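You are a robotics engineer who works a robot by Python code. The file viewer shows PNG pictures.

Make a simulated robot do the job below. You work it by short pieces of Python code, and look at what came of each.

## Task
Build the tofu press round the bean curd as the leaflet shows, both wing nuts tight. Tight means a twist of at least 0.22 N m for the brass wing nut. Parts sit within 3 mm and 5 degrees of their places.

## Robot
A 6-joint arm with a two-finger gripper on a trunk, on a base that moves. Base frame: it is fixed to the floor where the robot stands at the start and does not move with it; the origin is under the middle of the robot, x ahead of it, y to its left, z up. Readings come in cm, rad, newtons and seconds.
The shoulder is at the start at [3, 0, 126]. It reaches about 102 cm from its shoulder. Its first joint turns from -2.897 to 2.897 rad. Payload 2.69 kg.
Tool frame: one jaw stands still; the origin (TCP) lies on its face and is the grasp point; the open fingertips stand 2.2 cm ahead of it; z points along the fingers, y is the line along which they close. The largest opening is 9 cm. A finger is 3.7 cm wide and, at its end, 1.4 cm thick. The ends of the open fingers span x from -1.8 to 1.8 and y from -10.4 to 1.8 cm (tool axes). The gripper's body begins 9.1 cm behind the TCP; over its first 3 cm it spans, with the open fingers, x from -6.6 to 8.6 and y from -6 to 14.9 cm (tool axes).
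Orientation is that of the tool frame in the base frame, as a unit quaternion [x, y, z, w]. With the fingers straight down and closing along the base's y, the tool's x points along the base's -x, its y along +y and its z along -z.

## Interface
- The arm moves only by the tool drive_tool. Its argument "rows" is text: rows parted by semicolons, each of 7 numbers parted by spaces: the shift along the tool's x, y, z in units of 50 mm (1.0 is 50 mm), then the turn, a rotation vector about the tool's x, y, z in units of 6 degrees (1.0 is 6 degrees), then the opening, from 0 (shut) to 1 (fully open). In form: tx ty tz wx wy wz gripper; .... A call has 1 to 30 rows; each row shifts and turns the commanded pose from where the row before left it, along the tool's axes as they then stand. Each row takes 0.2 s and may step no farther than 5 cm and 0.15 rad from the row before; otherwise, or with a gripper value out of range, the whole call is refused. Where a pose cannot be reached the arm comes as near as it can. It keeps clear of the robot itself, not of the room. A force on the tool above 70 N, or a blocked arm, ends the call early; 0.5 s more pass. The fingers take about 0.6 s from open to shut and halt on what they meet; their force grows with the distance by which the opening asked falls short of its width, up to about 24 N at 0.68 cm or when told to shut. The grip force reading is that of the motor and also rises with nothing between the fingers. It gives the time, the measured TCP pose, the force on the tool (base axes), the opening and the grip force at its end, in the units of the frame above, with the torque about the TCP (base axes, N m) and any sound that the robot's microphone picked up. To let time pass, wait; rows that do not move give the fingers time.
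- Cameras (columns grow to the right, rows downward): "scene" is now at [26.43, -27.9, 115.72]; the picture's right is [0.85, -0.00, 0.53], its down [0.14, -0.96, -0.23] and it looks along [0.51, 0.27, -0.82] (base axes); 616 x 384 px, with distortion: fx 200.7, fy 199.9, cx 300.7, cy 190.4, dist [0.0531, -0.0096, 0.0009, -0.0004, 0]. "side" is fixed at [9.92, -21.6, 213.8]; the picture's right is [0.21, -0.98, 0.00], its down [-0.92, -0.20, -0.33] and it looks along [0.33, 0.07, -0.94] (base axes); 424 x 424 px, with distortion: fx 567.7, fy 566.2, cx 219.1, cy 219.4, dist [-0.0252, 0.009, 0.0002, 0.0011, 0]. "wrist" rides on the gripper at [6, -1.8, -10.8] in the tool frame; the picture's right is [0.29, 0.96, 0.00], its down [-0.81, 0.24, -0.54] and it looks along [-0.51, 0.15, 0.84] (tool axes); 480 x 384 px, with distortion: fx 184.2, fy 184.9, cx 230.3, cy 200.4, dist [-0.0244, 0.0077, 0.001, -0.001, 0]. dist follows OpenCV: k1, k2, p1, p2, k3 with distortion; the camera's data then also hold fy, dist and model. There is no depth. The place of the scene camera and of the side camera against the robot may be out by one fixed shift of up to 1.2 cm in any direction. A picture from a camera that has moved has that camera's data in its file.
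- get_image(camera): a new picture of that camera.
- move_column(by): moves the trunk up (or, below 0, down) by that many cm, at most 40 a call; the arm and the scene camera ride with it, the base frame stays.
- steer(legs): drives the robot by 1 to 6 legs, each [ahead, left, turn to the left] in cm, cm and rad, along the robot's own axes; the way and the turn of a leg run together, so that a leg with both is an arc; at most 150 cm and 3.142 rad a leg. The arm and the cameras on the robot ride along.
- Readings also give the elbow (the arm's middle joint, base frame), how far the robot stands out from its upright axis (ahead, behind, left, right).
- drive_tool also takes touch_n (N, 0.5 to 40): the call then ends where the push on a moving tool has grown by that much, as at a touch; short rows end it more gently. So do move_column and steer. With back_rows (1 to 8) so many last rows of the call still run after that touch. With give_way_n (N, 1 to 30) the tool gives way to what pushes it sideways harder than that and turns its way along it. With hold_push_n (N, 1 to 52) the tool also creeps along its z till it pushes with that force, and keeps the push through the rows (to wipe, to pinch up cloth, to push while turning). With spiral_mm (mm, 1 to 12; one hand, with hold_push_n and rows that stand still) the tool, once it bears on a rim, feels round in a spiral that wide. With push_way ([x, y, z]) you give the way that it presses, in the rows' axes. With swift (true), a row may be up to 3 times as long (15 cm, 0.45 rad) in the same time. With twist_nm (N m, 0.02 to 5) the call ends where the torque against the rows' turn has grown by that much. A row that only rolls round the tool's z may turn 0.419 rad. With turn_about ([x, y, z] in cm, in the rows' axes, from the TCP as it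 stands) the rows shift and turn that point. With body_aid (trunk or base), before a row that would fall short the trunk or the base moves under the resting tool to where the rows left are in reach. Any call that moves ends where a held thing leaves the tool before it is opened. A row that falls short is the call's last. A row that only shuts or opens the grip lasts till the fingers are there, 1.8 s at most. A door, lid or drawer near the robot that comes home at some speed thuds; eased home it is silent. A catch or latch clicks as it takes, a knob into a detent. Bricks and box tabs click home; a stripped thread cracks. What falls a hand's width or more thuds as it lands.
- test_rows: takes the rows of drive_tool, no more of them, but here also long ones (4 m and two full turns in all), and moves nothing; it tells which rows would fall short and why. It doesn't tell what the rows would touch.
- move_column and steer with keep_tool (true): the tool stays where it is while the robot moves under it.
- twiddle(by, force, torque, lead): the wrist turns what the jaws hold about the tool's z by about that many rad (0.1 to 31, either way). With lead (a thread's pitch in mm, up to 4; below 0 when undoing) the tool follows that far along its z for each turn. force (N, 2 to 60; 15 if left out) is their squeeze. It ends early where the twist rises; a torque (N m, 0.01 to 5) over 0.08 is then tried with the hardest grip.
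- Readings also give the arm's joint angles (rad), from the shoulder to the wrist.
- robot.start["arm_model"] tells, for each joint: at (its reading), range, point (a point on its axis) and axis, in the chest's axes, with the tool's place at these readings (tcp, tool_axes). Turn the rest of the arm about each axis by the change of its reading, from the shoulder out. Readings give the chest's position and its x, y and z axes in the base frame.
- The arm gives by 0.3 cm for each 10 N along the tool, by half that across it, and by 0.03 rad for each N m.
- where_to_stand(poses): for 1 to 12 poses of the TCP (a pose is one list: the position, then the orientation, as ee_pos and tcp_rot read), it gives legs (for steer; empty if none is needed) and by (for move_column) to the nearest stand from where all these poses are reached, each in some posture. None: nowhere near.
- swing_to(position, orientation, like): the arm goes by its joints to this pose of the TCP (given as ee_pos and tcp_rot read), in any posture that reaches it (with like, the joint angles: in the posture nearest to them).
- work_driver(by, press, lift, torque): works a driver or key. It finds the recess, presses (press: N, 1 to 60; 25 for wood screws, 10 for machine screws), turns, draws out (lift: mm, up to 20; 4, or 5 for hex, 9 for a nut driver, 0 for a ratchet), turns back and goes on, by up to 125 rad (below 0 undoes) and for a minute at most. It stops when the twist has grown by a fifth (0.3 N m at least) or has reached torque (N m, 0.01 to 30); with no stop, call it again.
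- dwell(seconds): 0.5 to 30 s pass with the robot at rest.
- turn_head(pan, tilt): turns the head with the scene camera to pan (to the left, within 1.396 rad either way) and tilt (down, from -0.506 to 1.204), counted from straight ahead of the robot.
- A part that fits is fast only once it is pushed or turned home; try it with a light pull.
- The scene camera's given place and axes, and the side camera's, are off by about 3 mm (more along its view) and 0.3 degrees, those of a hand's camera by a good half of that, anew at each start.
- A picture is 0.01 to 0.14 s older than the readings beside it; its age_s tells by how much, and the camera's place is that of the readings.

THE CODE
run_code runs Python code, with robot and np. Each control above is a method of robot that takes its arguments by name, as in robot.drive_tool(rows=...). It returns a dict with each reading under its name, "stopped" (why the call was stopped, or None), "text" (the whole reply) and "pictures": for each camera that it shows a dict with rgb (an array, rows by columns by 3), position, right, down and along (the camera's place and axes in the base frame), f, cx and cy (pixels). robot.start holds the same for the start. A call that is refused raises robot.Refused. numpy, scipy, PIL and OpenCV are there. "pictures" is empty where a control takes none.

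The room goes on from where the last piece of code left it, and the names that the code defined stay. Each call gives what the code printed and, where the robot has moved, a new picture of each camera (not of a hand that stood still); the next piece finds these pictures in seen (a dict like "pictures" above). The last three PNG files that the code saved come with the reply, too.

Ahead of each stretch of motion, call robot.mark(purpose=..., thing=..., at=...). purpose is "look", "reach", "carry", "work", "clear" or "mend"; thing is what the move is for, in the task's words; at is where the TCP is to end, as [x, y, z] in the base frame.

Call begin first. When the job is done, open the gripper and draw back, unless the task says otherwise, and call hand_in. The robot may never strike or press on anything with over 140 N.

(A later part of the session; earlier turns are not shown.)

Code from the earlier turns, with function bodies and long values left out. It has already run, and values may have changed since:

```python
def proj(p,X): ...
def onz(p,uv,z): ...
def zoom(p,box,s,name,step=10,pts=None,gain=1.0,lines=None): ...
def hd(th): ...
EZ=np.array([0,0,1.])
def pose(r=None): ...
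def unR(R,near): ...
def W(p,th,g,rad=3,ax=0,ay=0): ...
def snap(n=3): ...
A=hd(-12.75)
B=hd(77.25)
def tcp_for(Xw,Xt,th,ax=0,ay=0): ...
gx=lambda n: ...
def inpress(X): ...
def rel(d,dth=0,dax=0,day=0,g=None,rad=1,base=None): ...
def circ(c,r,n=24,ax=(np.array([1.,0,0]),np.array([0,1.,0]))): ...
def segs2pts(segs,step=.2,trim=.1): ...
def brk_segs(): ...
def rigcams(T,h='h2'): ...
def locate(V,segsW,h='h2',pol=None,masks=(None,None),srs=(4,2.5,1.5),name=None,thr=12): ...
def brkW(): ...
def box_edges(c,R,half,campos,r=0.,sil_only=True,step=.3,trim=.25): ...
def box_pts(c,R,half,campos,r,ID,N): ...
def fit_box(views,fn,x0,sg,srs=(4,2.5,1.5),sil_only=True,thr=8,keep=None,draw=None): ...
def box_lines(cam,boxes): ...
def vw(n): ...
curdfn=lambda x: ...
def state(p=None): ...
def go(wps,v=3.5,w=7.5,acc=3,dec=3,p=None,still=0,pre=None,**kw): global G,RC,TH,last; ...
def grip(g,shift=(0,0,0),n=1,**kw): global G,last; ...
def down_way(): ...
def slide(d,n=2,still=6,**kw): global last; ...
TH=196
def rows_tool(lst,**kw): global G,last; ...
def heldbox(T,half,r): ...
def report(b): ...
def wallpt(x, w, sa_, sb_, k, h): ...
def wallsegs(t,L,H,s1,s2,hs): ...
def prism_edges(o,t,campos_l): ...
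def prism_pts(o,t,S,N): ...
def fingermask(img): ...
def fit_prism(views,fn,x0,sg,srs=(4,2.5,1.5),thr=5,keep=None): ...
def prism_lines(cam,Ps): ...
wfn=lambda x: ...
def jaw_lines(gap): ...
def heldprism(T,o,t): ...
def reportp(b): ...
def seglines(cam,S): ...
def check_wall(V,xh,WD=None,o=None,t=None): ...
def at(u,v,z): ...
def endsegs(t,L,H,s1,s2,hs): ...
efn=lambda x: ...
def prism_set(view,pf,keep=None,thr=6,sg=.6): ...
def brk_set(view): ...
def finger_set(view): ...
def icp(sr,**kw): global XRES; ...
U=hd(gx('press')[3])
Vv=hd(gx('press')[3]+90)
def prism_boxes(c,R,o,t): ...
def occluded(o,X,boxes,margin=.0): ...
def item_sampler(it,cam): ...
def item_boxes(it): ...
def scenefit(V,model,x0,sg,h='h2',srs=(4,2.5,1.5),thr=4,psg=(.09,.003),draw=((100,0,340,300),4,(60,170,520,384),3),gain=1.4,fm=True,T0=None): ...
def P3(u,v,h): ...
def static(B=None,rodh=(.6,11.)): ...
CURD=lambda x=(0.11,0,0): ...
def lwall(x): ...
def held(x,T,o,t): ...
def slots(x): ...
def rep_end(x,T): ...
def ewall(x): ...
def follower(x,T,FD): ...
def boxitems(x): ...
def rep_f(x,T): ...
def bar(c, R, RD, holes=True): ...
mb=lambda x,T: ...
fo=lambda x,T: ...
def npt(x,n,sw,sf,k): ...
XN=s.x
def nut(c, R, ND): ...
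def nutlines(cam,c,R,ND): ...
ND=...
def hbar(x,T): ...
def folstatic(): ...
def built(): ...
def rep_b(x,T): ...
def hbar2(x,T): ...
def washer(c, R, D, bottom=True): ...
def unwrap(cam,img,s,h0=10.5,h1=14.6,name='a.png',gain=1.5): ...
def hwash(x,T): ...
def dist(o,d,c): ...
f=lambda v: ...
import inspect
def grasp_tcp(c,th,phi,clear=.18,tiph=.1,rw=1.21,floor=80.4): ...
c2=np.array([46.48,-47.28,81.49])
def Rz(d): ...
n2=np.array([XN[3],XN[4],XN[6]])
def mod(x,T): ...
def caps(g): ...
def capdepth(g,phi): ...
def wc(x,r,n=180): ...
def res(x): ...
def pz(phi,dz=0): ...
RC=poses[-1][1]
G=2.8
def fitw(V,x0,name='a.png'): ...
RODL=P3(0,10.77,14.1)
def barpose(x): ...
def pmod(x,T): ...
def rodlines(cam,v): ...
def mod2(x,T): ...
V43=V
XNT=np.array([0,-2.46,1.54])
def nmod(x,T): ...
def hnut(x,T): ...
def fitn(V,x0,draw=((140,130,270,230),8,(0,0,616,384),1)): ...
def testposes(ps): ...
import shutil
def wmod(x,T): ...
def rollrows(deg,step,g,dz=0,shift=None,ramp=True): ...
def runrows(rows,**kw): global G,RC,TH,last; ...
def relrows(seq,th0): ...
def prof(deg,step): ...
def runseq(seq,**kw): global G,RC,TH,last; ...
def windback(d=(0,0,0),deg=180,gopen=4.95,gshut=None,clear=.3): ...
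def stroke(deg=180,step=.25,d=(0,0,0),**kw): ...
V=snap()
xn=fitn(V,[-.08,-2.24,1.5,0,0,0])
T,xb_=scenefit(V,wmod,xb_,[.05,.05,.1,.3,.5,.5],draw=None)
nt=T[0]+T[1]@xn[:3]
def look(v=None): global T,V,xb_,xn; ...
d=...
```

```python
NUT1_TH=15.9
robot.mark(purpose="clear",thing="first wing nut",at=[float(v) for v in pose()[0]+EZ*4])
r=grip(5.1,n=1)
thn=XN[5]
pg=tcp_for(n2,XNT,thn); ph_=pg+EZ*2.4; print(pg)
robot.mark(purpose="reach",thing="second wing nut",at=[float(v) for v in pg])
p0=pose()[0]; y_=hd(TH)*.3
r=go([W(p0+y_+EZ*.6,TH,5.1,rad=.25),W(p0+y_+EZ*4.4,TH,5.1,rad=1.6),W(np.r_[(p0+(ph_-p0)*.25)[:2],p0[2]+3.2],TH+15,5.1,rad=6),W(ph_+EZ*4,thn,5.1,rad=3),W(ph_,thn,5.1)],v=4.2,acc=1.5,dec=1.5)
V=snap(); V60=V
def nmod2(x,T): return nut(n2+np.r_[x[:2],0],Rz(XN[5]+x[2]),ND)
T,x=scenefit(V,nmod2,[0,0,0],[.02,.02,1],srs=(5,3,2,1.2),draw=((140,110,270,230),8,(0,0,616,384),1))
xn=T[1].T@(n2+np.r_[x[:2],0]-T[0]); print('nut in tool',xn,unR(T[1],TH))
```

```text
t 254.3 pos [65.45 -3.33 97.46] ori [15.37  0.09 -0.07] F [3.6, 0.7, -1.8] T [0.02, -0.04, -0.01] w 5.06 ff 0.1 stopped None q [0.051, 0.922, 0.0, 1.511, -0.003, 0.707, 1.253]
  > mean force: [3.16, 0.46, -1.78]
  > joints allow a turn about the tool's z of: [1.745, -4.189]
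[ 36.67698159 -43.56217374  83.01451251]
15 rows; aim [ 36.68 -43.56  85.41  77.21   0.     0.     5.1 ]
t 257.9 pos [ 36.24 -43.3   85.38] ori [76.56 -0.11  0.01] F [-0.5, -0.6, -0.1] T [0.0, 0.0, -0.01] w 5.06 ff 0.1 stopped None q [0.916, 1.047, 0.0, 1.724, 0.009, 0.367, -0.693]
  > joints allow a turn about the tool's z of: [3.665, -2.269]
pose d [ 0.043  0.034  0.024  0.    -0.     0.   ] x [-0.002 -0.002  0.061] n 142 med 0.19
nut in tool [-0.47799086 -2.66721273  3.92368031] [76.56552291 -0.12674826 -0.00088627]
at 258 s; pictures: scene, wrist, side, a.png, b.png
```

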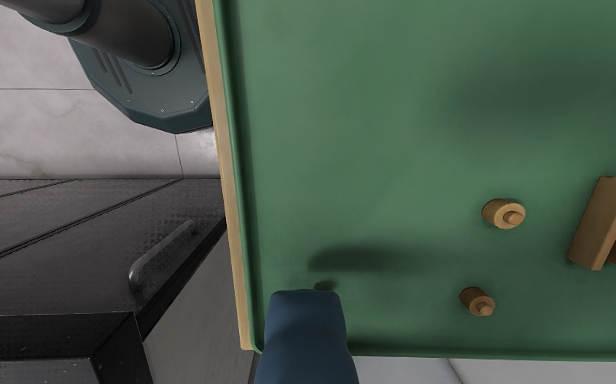

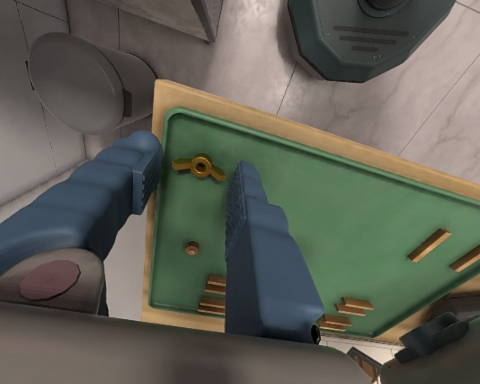

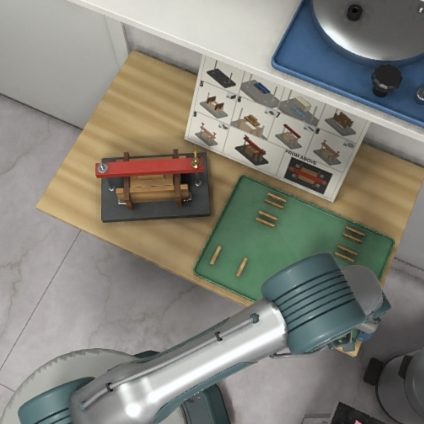

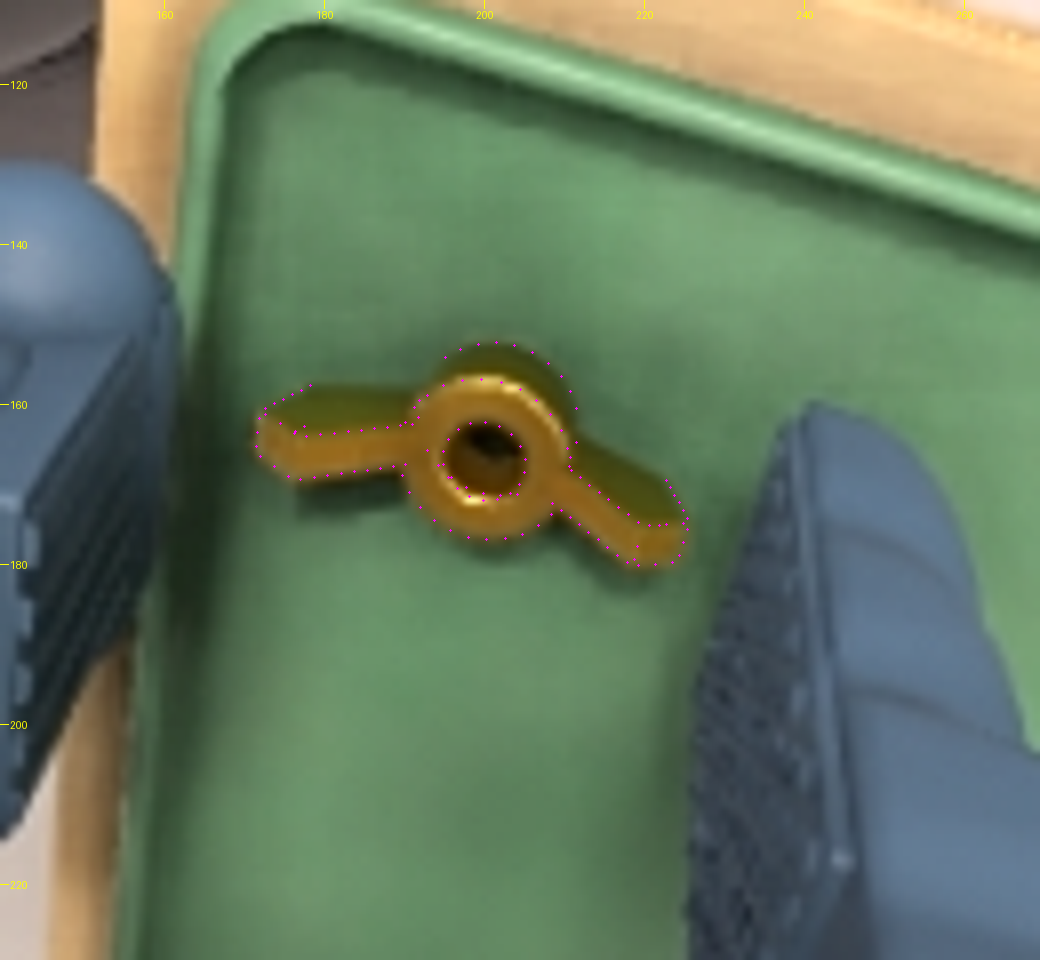

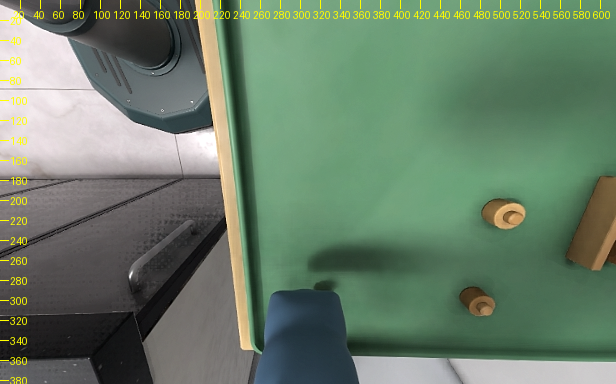

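```python
T60=T; cw,cs=rigcams(T)
zoom(V['wrist'],(130,100,230,320),5,'a.png',gain=1.8)
zoom(V['scene'],(340,320,520,384),7,'b.png',gain=1.8)
zoom(V43['scene'],(340,200,480,384),6,'c.png',gain=1.8)
print('nut2 a,b',n2@A,n2@B, 'washer2',c2@A,c2@B)
```

```text
nut2 a,b 45.38516700689221 -36.85351539899206 washer2 55.76848578505224 -35.85616813384311
at 258 s; pictures: a.png, b.png, c.png
```

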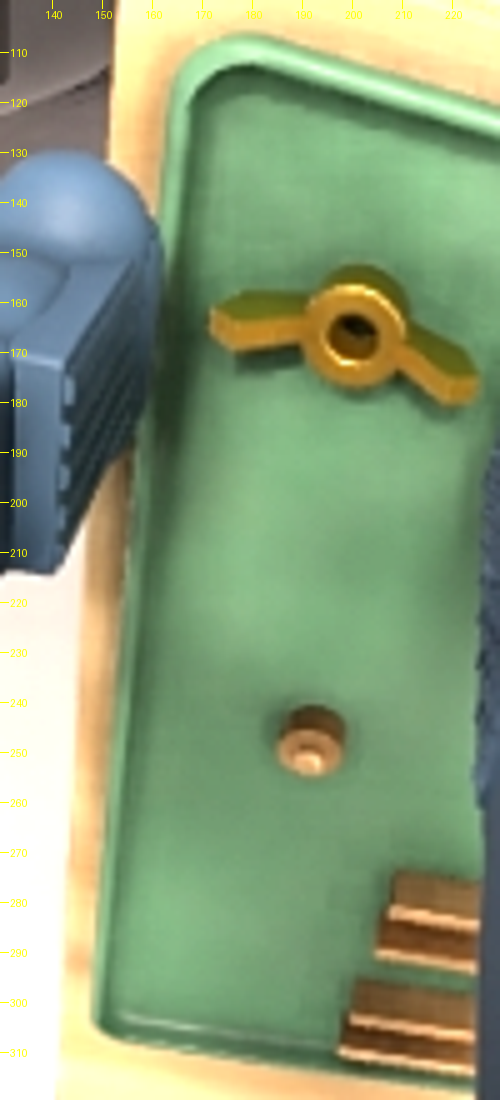

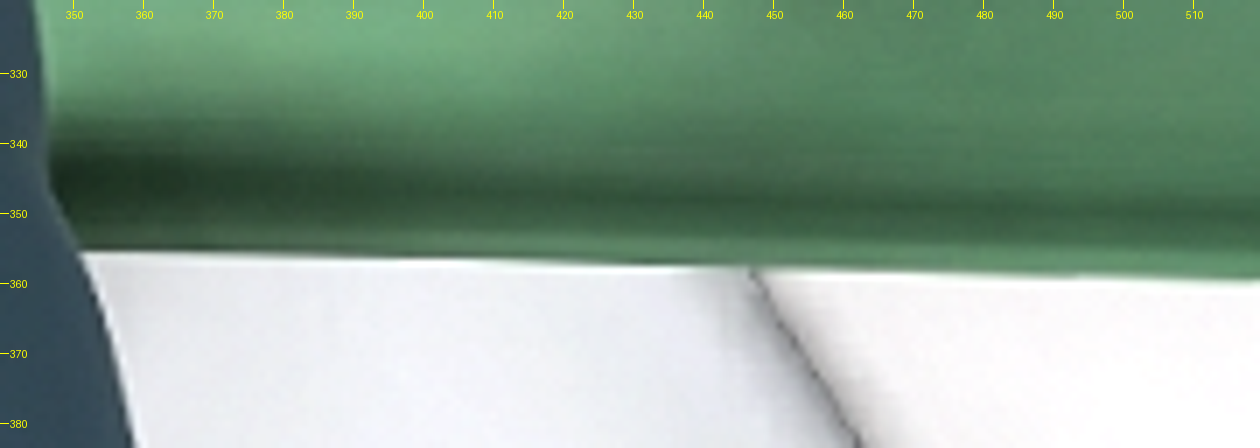

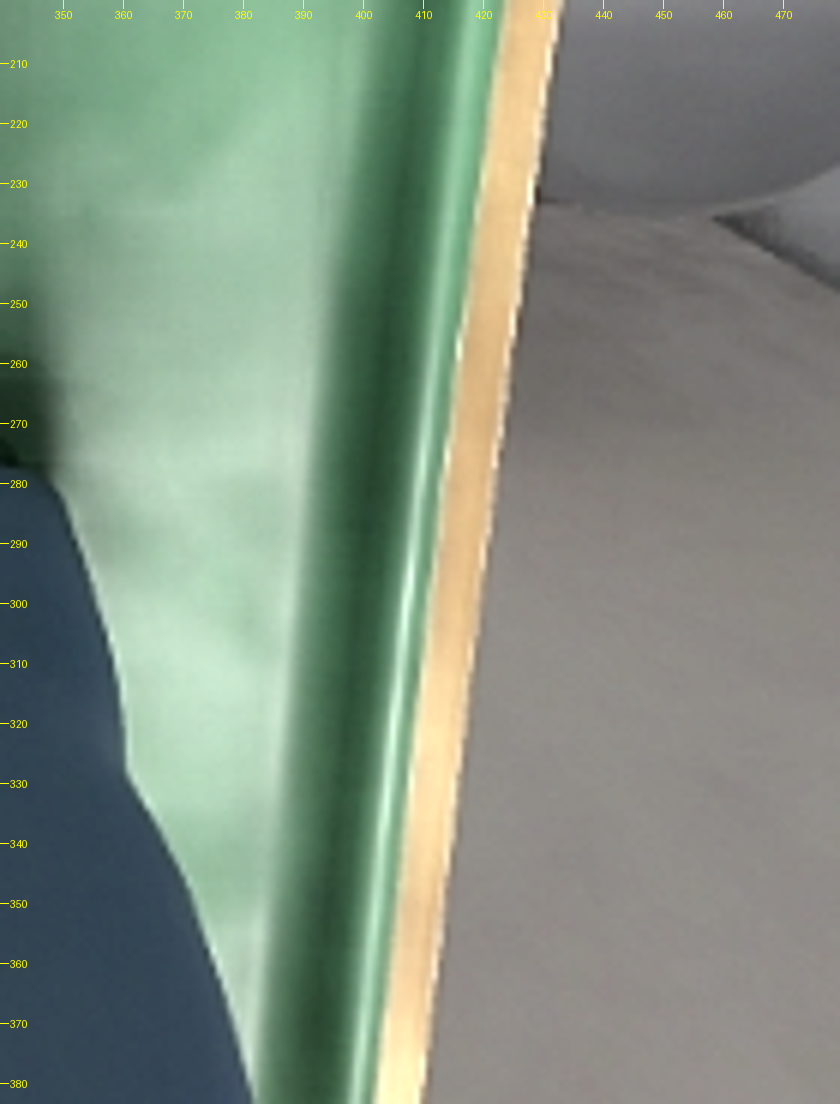

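```python
def bz(cam,px):
    out=[]
    for z in(80.4,81.0,81.3,81.6):
        X=np.array(onz(cam,px,z)).reshape(-1,3)[0]; out.append(round(float((X-n2)@B),2))
    return out
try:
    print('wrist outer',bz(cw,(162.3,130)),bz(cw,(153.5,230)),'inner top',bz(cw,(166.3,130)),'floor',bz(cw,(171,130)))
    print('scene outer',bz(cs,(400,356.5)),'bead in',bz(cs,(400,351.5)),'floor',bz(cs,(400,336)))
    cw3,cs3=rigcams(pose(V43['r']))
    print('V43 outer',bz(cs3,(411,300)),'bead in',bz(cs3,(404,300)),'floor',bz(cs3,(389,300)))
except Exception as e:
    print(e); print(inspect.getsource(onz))
```

```text
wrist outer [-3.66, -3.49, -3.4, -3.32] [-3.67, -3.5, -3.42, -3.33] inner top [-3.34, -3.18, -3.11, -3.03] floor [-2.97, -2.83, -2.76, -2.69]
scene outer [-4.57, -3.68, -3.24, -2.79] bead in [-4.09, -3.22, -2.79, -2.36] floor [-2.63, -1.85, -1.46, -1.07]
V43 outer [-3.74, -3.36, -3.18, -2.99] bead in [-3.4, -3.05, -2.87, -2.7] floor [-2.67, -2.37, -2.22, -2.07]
at 258 s; pictures: none, as the robot has not moved
```

```python
dl=RC@(xn-np.array([0,-2.38,1.75]))
r=go([rel(dl+EZ*1.55,dth=.6,rad=.2),rel(dl,dth=.6)],v=.5,acc=1,dec=1.5,touch_n=2.5)
V=snap(); V61=V
xn=fitn(V,[0,-2.38,1.75,0,0,0])
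if not r['stopped'] and abs(xn[1]+2.38)<.15:
    r=rows_tool([((0,0,0),4.1)])
    V=snap(); V62=V
    xn=fitn(V,xn+[0,.1,0,0,0,0])
    if abs(xn[3])<1.5 and abs(xn[4])<2 and r['finger_force']>1.5:
        r=rows_tool([((0,0,0),3.7)])
        V=snap(); V63=V
        xn=fitn(V,xn)
```

```text
6 rows; aim [ 36.64 -43.69  83.21  77.81   0.     0.     5.1 ]
t 259.5 pos [ 36.71 -43.64  83.16] ori [77.26 -0.24 -0.09] F [0.1, 0.2, 0.4] T [0.0, 0.03, 0.02] w 5.06 ff 0.0 stopped None q [0.915, 1.101, 0.0, 1.679, 0.009, 0.36, -0.7]
  > joints allow a turn about the tool's z of: [3.665, -2.269]
pose d [ 0.  0.  0. -0.  0.  0.] x [ 0.029 -2.364  1.686  0.284  0.091 -0.399] n 136 med 0.17
t 260.1 pos [ 36.72 -43.62  83.2 ] ori [77.26 -0.34  0.04] F [0.0, 0.1, -0.7] T [0.04, -0.03, 0.01] w 4.25 ff 3.9 stopped None q [0.915, 1.101, 0.0, 1.679, 0.009, 0.363, -0.698]
  > mean force: [0.31, 0.19, 0.19]
  > joints allow a turn about the tool's z of: [3.665, -2.269]
pose d [ 0.  0.  0. -0.  0. -0.] x [ 0.066 -2.266  1.63   0.302 -0.095 -0.144] n 124 med 0.18
t 261.0 pos [ 36.7  -43.61  83.18] ori [77.14  0.13  0.1 ] F [0.0, -0.2, 1.0] T [0.02, -0.02, -0.01] w 4.21 ff 14.3 stopped None q [0.911, 1.1, 0.0, 1.681, -0.012, 0.36, -0.677]
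  > mean force: [-0.12, 0.13, 0.18]
  > joints allow a turn about the tool's z of: [3.665, -2.269]
pose d [ 0.  0.  0.  0. -0.  0.] x [ 0.077 -2.234  1.603  0.023 -0.298 -0.127] n 124 med 0.18
at 261 s; pictures: scene, wrist, side, a.png, b.png
```

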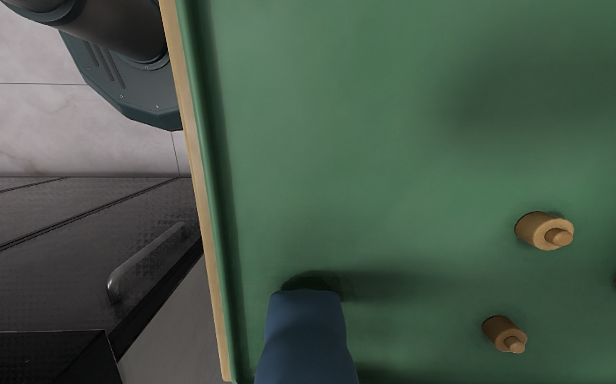

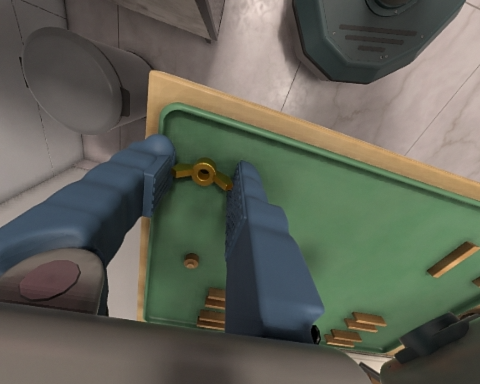

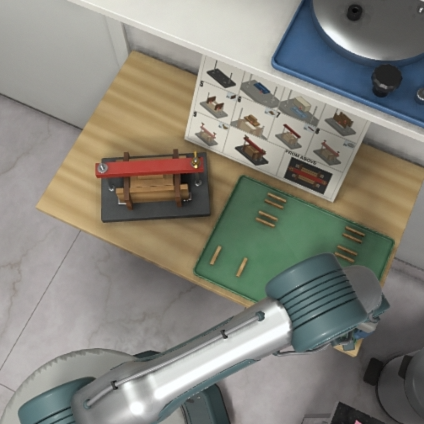

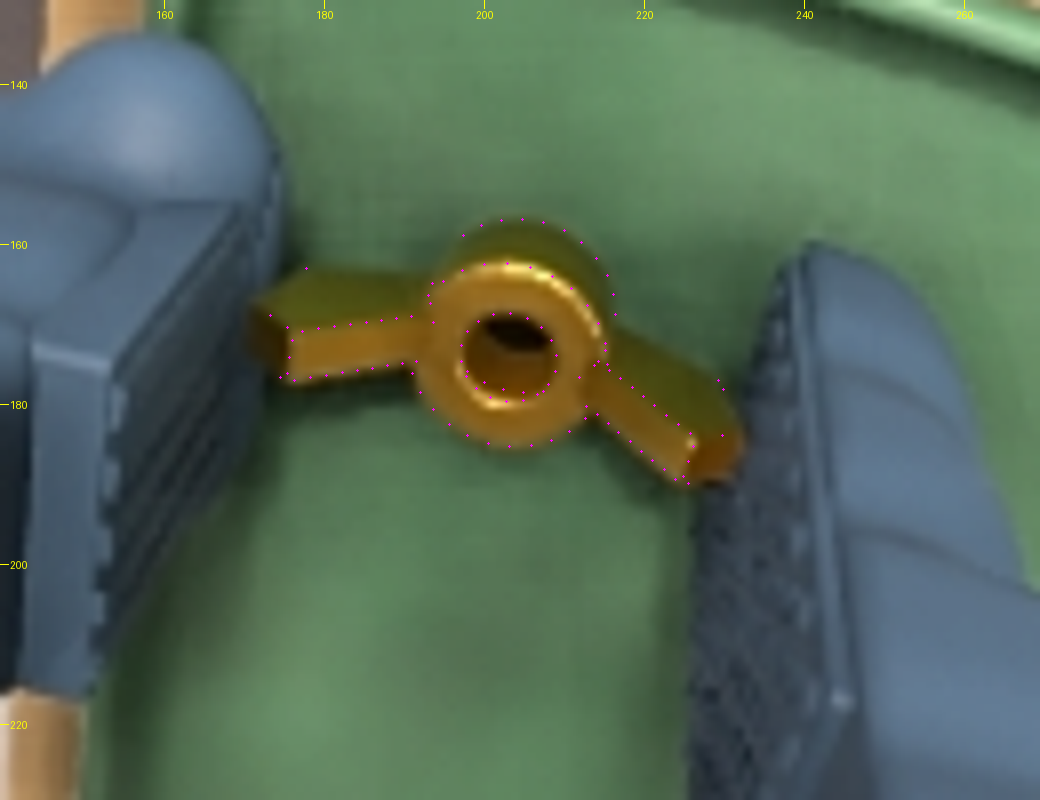

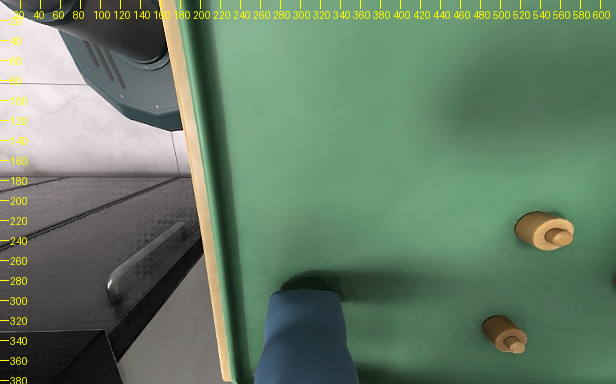

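```python
XNH=np.array([.065,-2.235,1.62]); TH0=236.22
ph_=tcp_for(RODL+EZ*(1.15+1.2),XNH,TH0); print(ph_)
robot.mark(purpose="carry",thing="second wing nut",at=[float(v) for v in ph_-EZ*2.9])
p0=pose()[0]
r=go([W(p0+EZ*3.0,TH+7,G,rad=2.5),W(np.r_[(p0+(ph_-p0)*.6)[:2],ph_[2]+1.2],175,G,rad=12),W(ph_,TH0,G)],v=3.9,w=8.2,acc=1.5,dec=1.5)
V=snap(); V64=V
xn=fitn(V,xn); shutil.copy('a.png','c.png')
T,xb_=scenefit(V,wmod,xb_,[.05,.05,.1,.3,.5,.5],draw=((130,60,330,260),5,(0,40,466,384),2.5))
nt=T[0]+T[1]@XNH; print('hub top (u,v,h)',inpress(nt),'ori',unR(T[1],TH))
```

```text
[ 56.15598308  15.0095482  100.78605002]
21 rows; aim [ 56.16  15.01 100.79 236.22   0.     0.     3.7 ]
t 266.2 pos [ 56.55  14.83 100.86] ori [235.7   -0.14  -0.08] F [-0.1, 0.3, -0.3] T [-0.02, 0.02, -0.02] w 4.21 ff 14.0 stopped None q [-0.271, 0.745, 0.0, 1.78, 0.0, 0.614, -2.272]
  > joints allow a turn about the tool's z of: [5.236, -0.698]
pose d [ 0.  0.  0. -0.  0.  0.] x [-0.024 -2.229  1.804  0.78   0.547  0.126] n 128 med 0.22
pose d [ 0.153 -0.092 -0.097 -0.    -0.    -0.   ] x [-0.044 -0.008 11.626  0.224  0.672 -0.838] n 1489 med 0.13
hub top (u,v,h) [[ 0.45791249 10.33869566 16.42128388]] ori [235.68506344  -0.15422782  -0.05927503]
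at 266 s; pictures: scene, wrist, side, c.png, a.png, b.png
```

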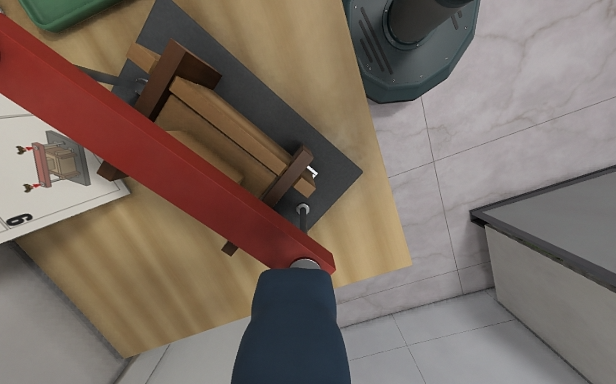

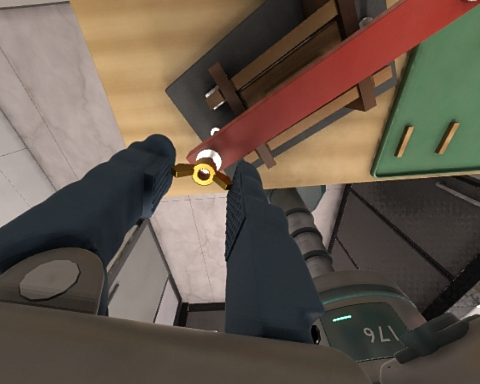

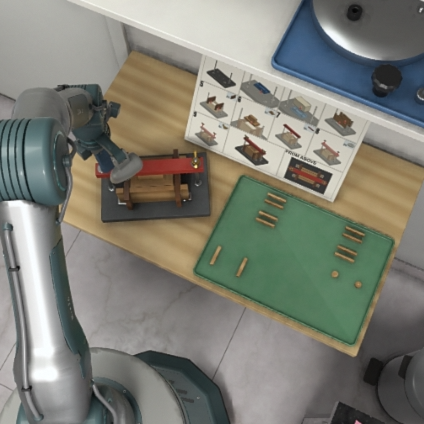

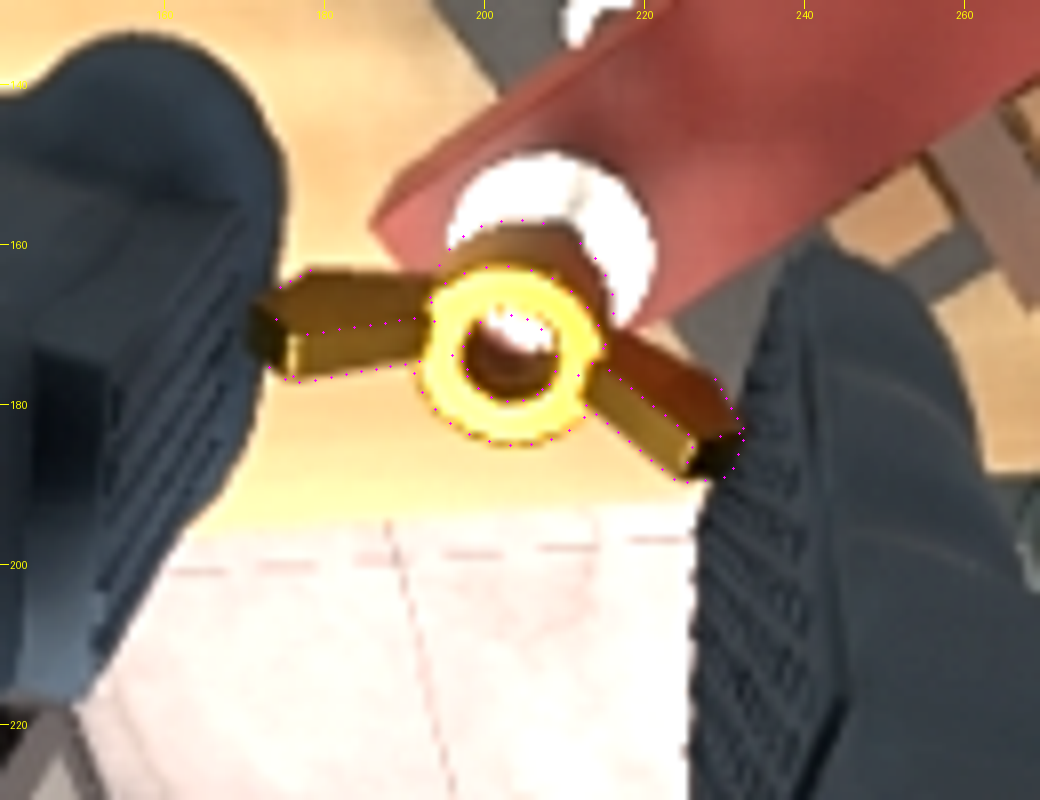

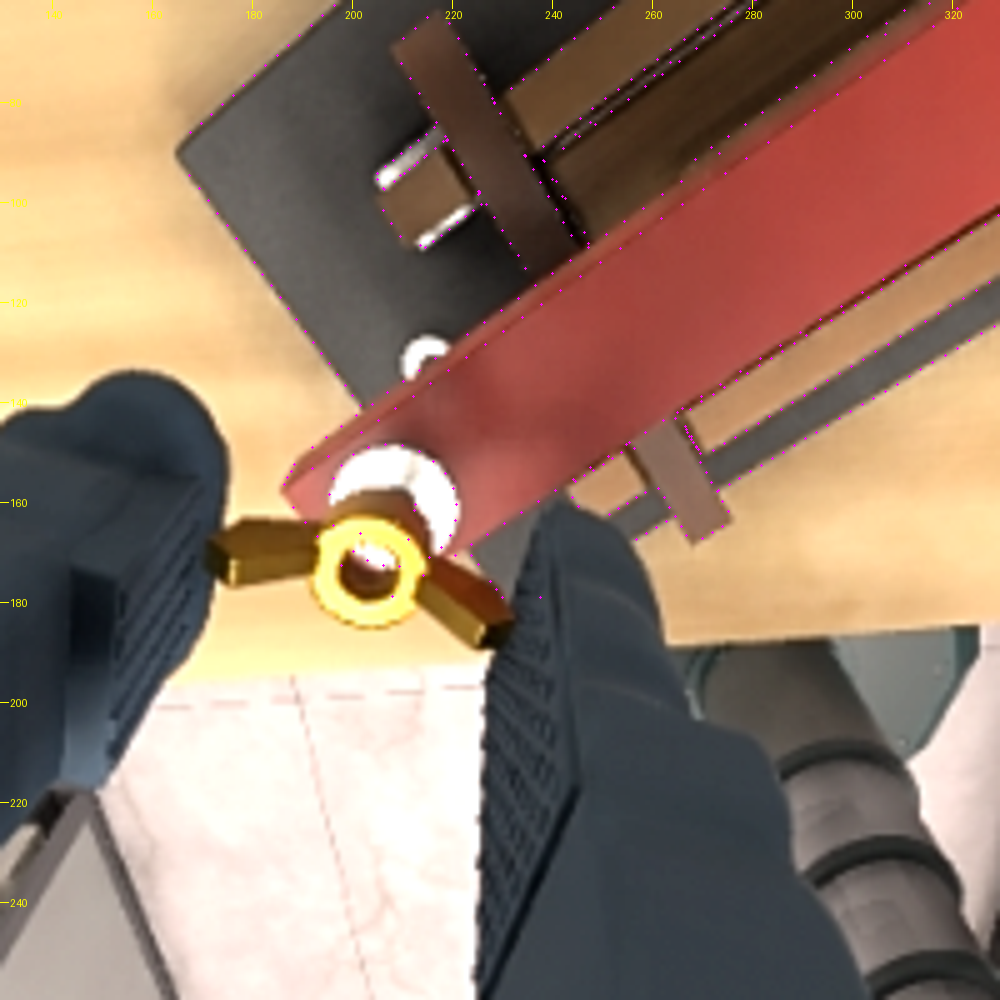

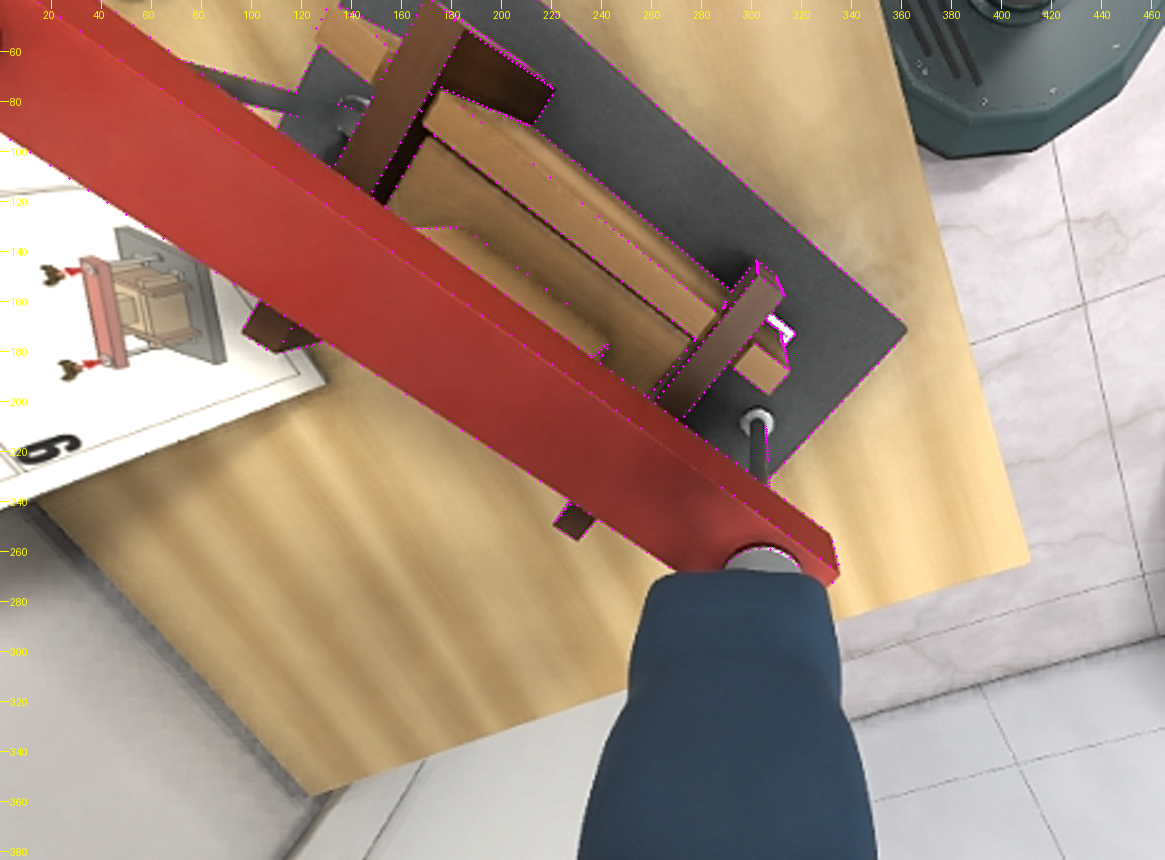

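```python
dl=P3(-.01,10.77,15.6)-nt
r=go([rel(dl+EZ*.35,rad=.15),rel(dl)],v=.4,acc=1,dec=2)
V=snap(); V65=V
T,xb_=scenefit(V,wmod,xb_,[.05,.05,.1,.3,.5,.5],draw=None)
nt=T[0]+T[1]@XNH; print('hub top (u,v,h)',inpress(nt),'ori',unR(T[1],TH))
cw,cs=rigcams(T)
zoom(V['wrist'],(165,135,240,195),14,'a.png',gain=1.2,lines=rodlines(cw,10.77)+[proj(cw,circ(nt,.436,32)),proj(cw,circ(P3(0,10.77,12.05),1.21,32))])
```

```text
4 rows; aim [ 55.98  15.11 100.04 236.22   0.     0.     3.7 ]
t 267.3 pos [ 56.22  15.03 100.01] ori [235.7   -0.11   0.03] F [0.0, -0.3, -0.7] T [0.0, -0.01, 0.02] w 4.21 ff 14.7 stopped None q [-0.278, 0.754, 0.0, 1.794, -0.002, 0.592, -2.264]
  > joints allow a turn about the tool's z of: [5.236, -0.698]
pose d [-0.013 -0.075 -0.063  0.     0.002 -0.001] x [-0.039 -0.004 11.625  0.192  0.635 -1.02 ] n 1373 med 0.14
hub top (u,v,h) [[ 0.0427736  10.68353502 15.60391204]] ori [235.63668408  -0.16711117  -0.06223843]
at 267 s; pictures: scene, wrist, side, a.png
```

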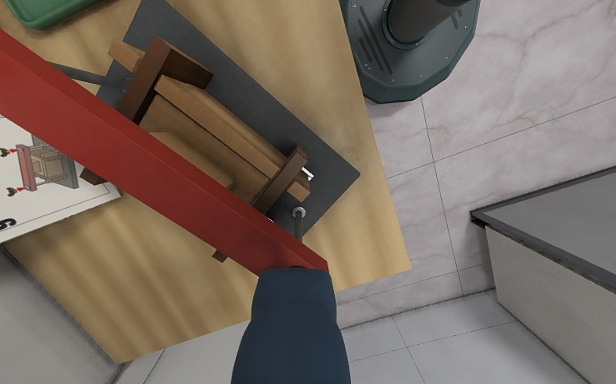

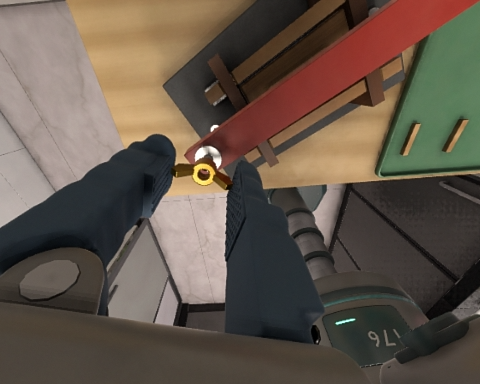

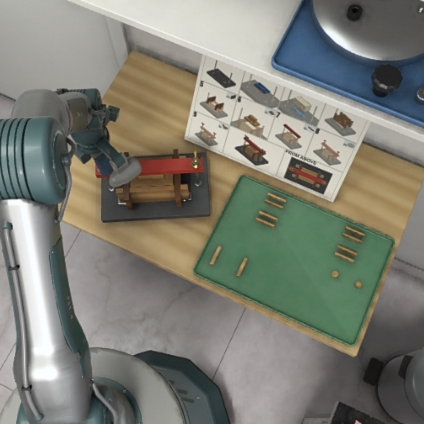

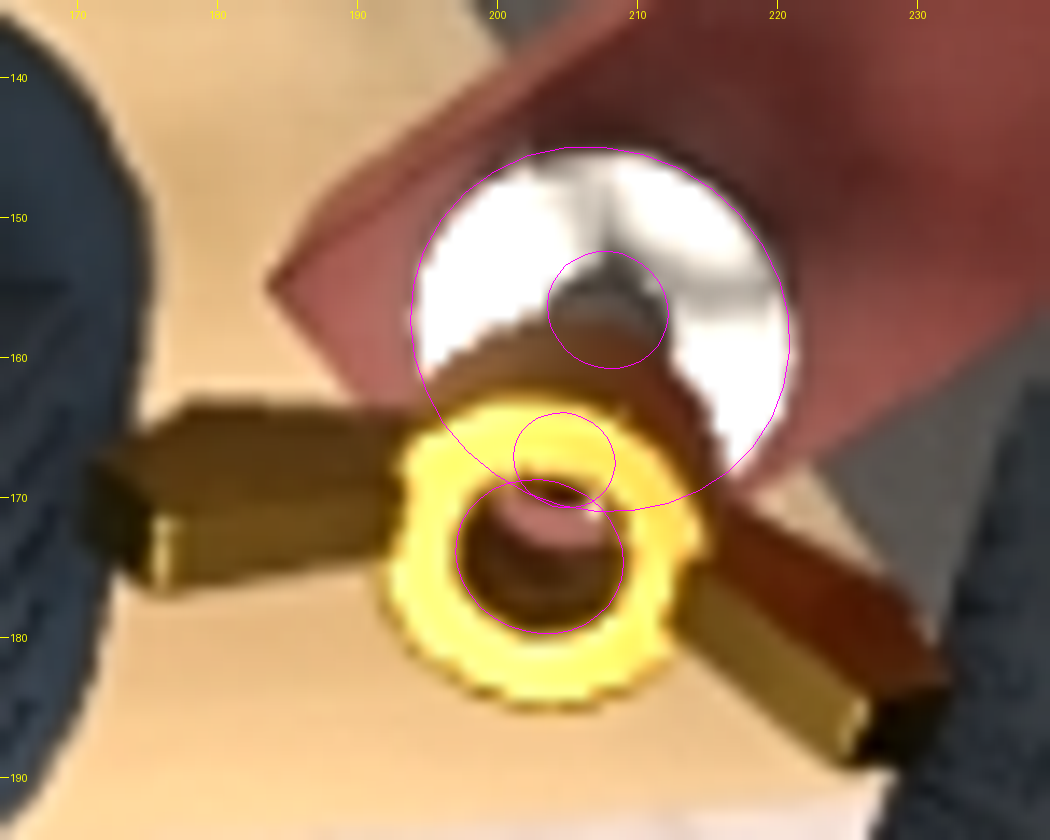

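```python
dl=P3(0,10.77,0)-nt; dl[2]=0
r=go([rel(dl-EZ*.15,rad=.05),rel(dl-EZ*2.35)],v=.25,acc=1,dec=2,touch_n=3)
V=snap(); V66=V
xn=fitn(V,np.r_[XNH,0,0,0]); shutil.copy('a.png','c.png')
T,xb_=scenefit(V,wmod,xb_,[.05,.05,.1,.3,.5,.5],draw=None)
nt=T[0]+T[1]@XNH; print('hub top (u,v,h)',inpress(nt),'ori',unR(T[1],TH))
```

```text
11 rows; aim [ 56.15  15.1   97.66 236.22   0.     0.     3.7 ]
t 269.9 pos [56.16 15.17 98.01] ori [235.7   -0.14  -0.08] F [0.2, 3.5, -1.9] T [-0.01, -0.01, 0.0] w 4.21 ff 14.7 stopped stopped in row 11: the force on the tool changed by as much as was asked; the commanded pose now lies on the row's line, as far along as the tool got q [-0.278, 0.792, 0.0, 1.791, 0.0, 0.555, -2.265]
  > joints allow a turn about the tool's z of: [5.236, -0.698]
  > stopped in row 11: the force on the tool changed by as much as was asked; the commanded pose now lies on the row's line, as far along as the tool got
pose d [ 0.  0.  0. -0. -0. -0.] x [-0.052 -2.237  1.816  0.754  1.885  0.373] n 129 med 0.22
pose d [-0.    -0.135 -0.146 -0.001  0.001 -0.   ] x [-0.037 -0.016 11.63   0.12   0.53  -0.798] n 1342 med 0.22
hub top (u,v,h) [[ 0.01790309 10.77603358 13.52015977]] ori [235.6914096   -0.18832904  -0.08326435]
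at 270 s; pictures: scene, wrist, side, a.png, b.png, c.png
```

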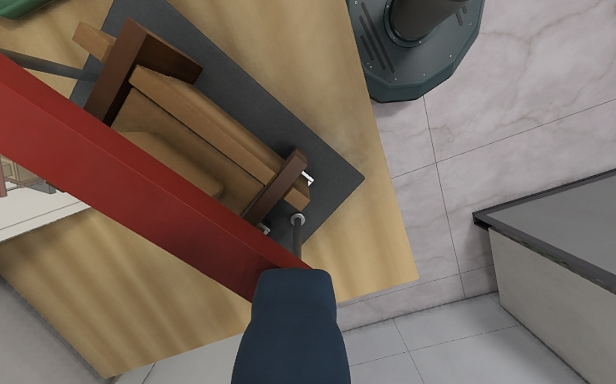

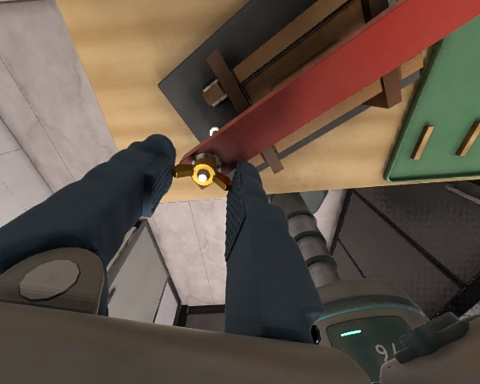

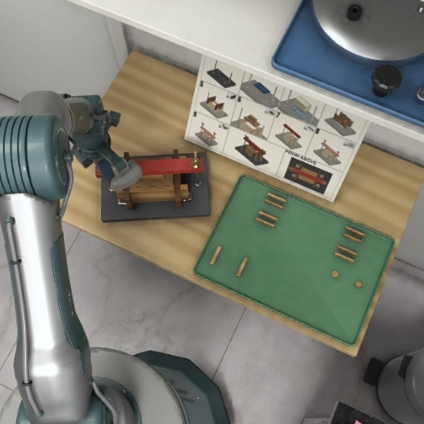

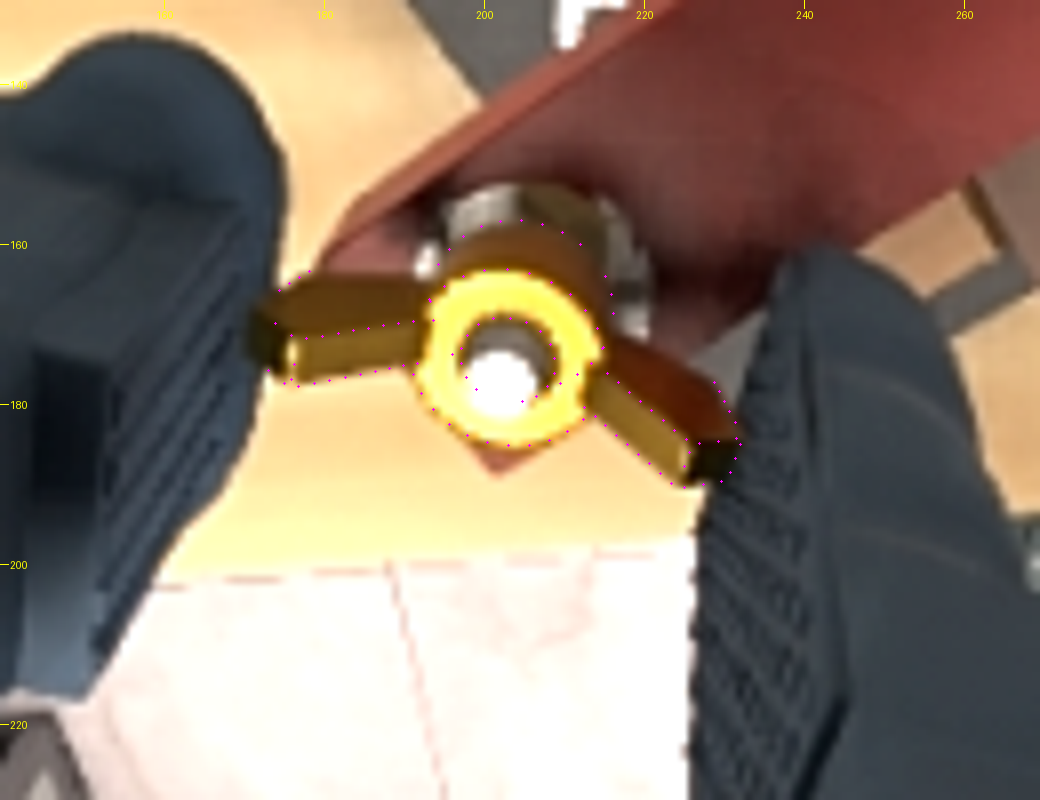

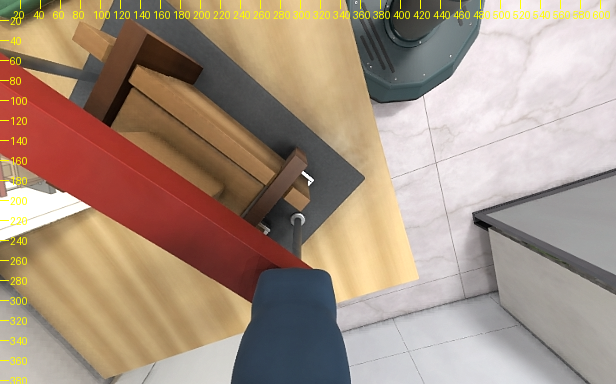

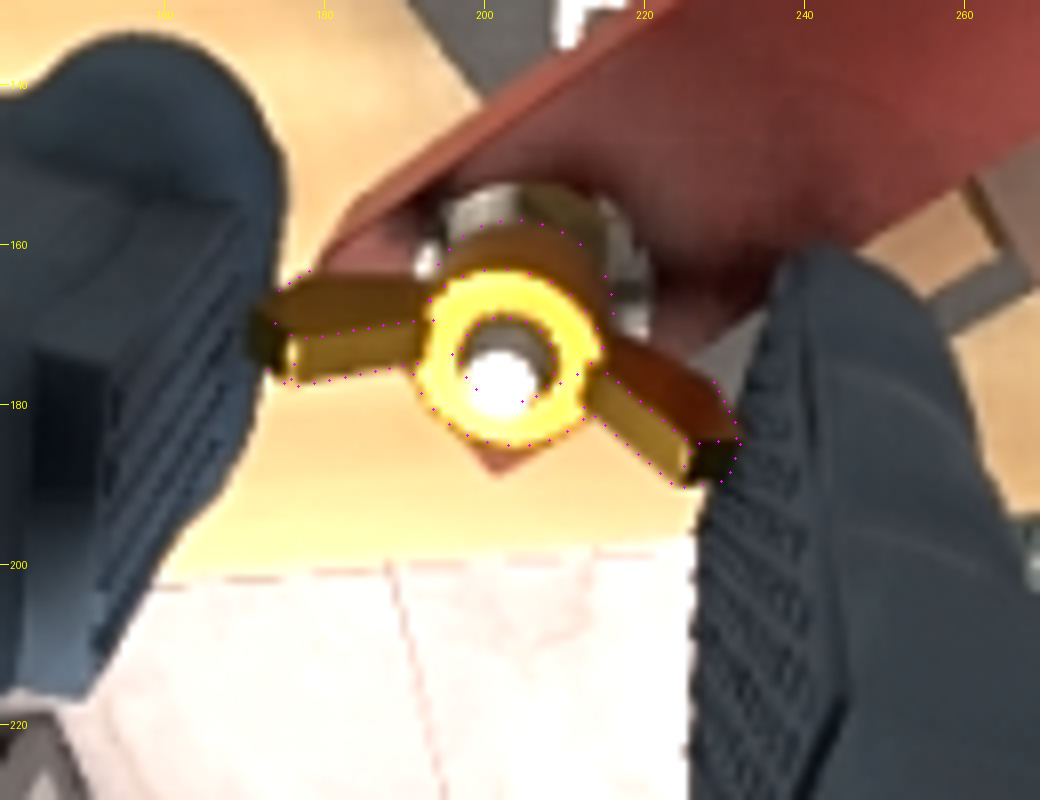

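```python
PIV=np.array([.11,-2.19,0])
robot.mark(purpose="work",thing="second wing nut",at=[float(v) for v in tcp_for(P3(0,10.77,13.0),XNH,16.22)])
t0=TH; ks=prof(220,.147); print(len(ks))
r=runseq([(t0-220*k,PIV,np.array([0,.05,0])*min(1,(i+1)/2),G) for i,k in enumerate(ks)],hold_push_n=3,twist_nm=.15)
if not r['stopped']:
    r=slide(EZ*.18,n=1,still=3)
look()
```

```text
28
t 276.0 pos [59.52 17.3  97.6 ] ori [15.44  0.43 -0.19] F [-4.0, -2.4, 2.0] T [0.02, 0.01, 0.03] w 4.17 ff 13.4 stopped None q [-0.3, 0.864, 0.0, 1.639, -0.005, 0.642, 1.604]
  > joints allow a turn about the tool's z of: [1.396, -4.538]
   axis [-0.07 10.78 14.9 ] F tool [-1.3 -4.5 -2. ] twist about axis -0.002
t 276.9 pos [59.52 17.3  97.6 ] ori [15.44  0.43 -0.19] F [-4.6, -0.8, -1.3] T [0.03, 0.01, 0.03] w 4.17 ff 14.2 stopped None q [-0.3, 0.862, 0.0, 1.641, -0.007, 0.642, 1.606]
  > mean force: [-4.35, -0.63, -0.69]
  > joints allow a turn about the tool's z of: [1.396, -4.538]
pose d [ 0.  0.  0. -0.  0. -0.] x [ 0.042 -2.248  1.5    1.048  0.335 -1.047] n 121 med 0.27
pose d [ 0.124 -0.006 -0.047 -0.002 -0.001  0.001] x [-0.051 -0.024 11.608  0.209  0.657 -0.531] n 1498 med 0.23
hub top (u,v,h) [[-0.02351746 10.66524987 13.35129266]] ori [15.49422343  0.37855102 -0.29108628]
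at 277 s; pictures: scene, wrist, side, a.png, b.png, c.png
```

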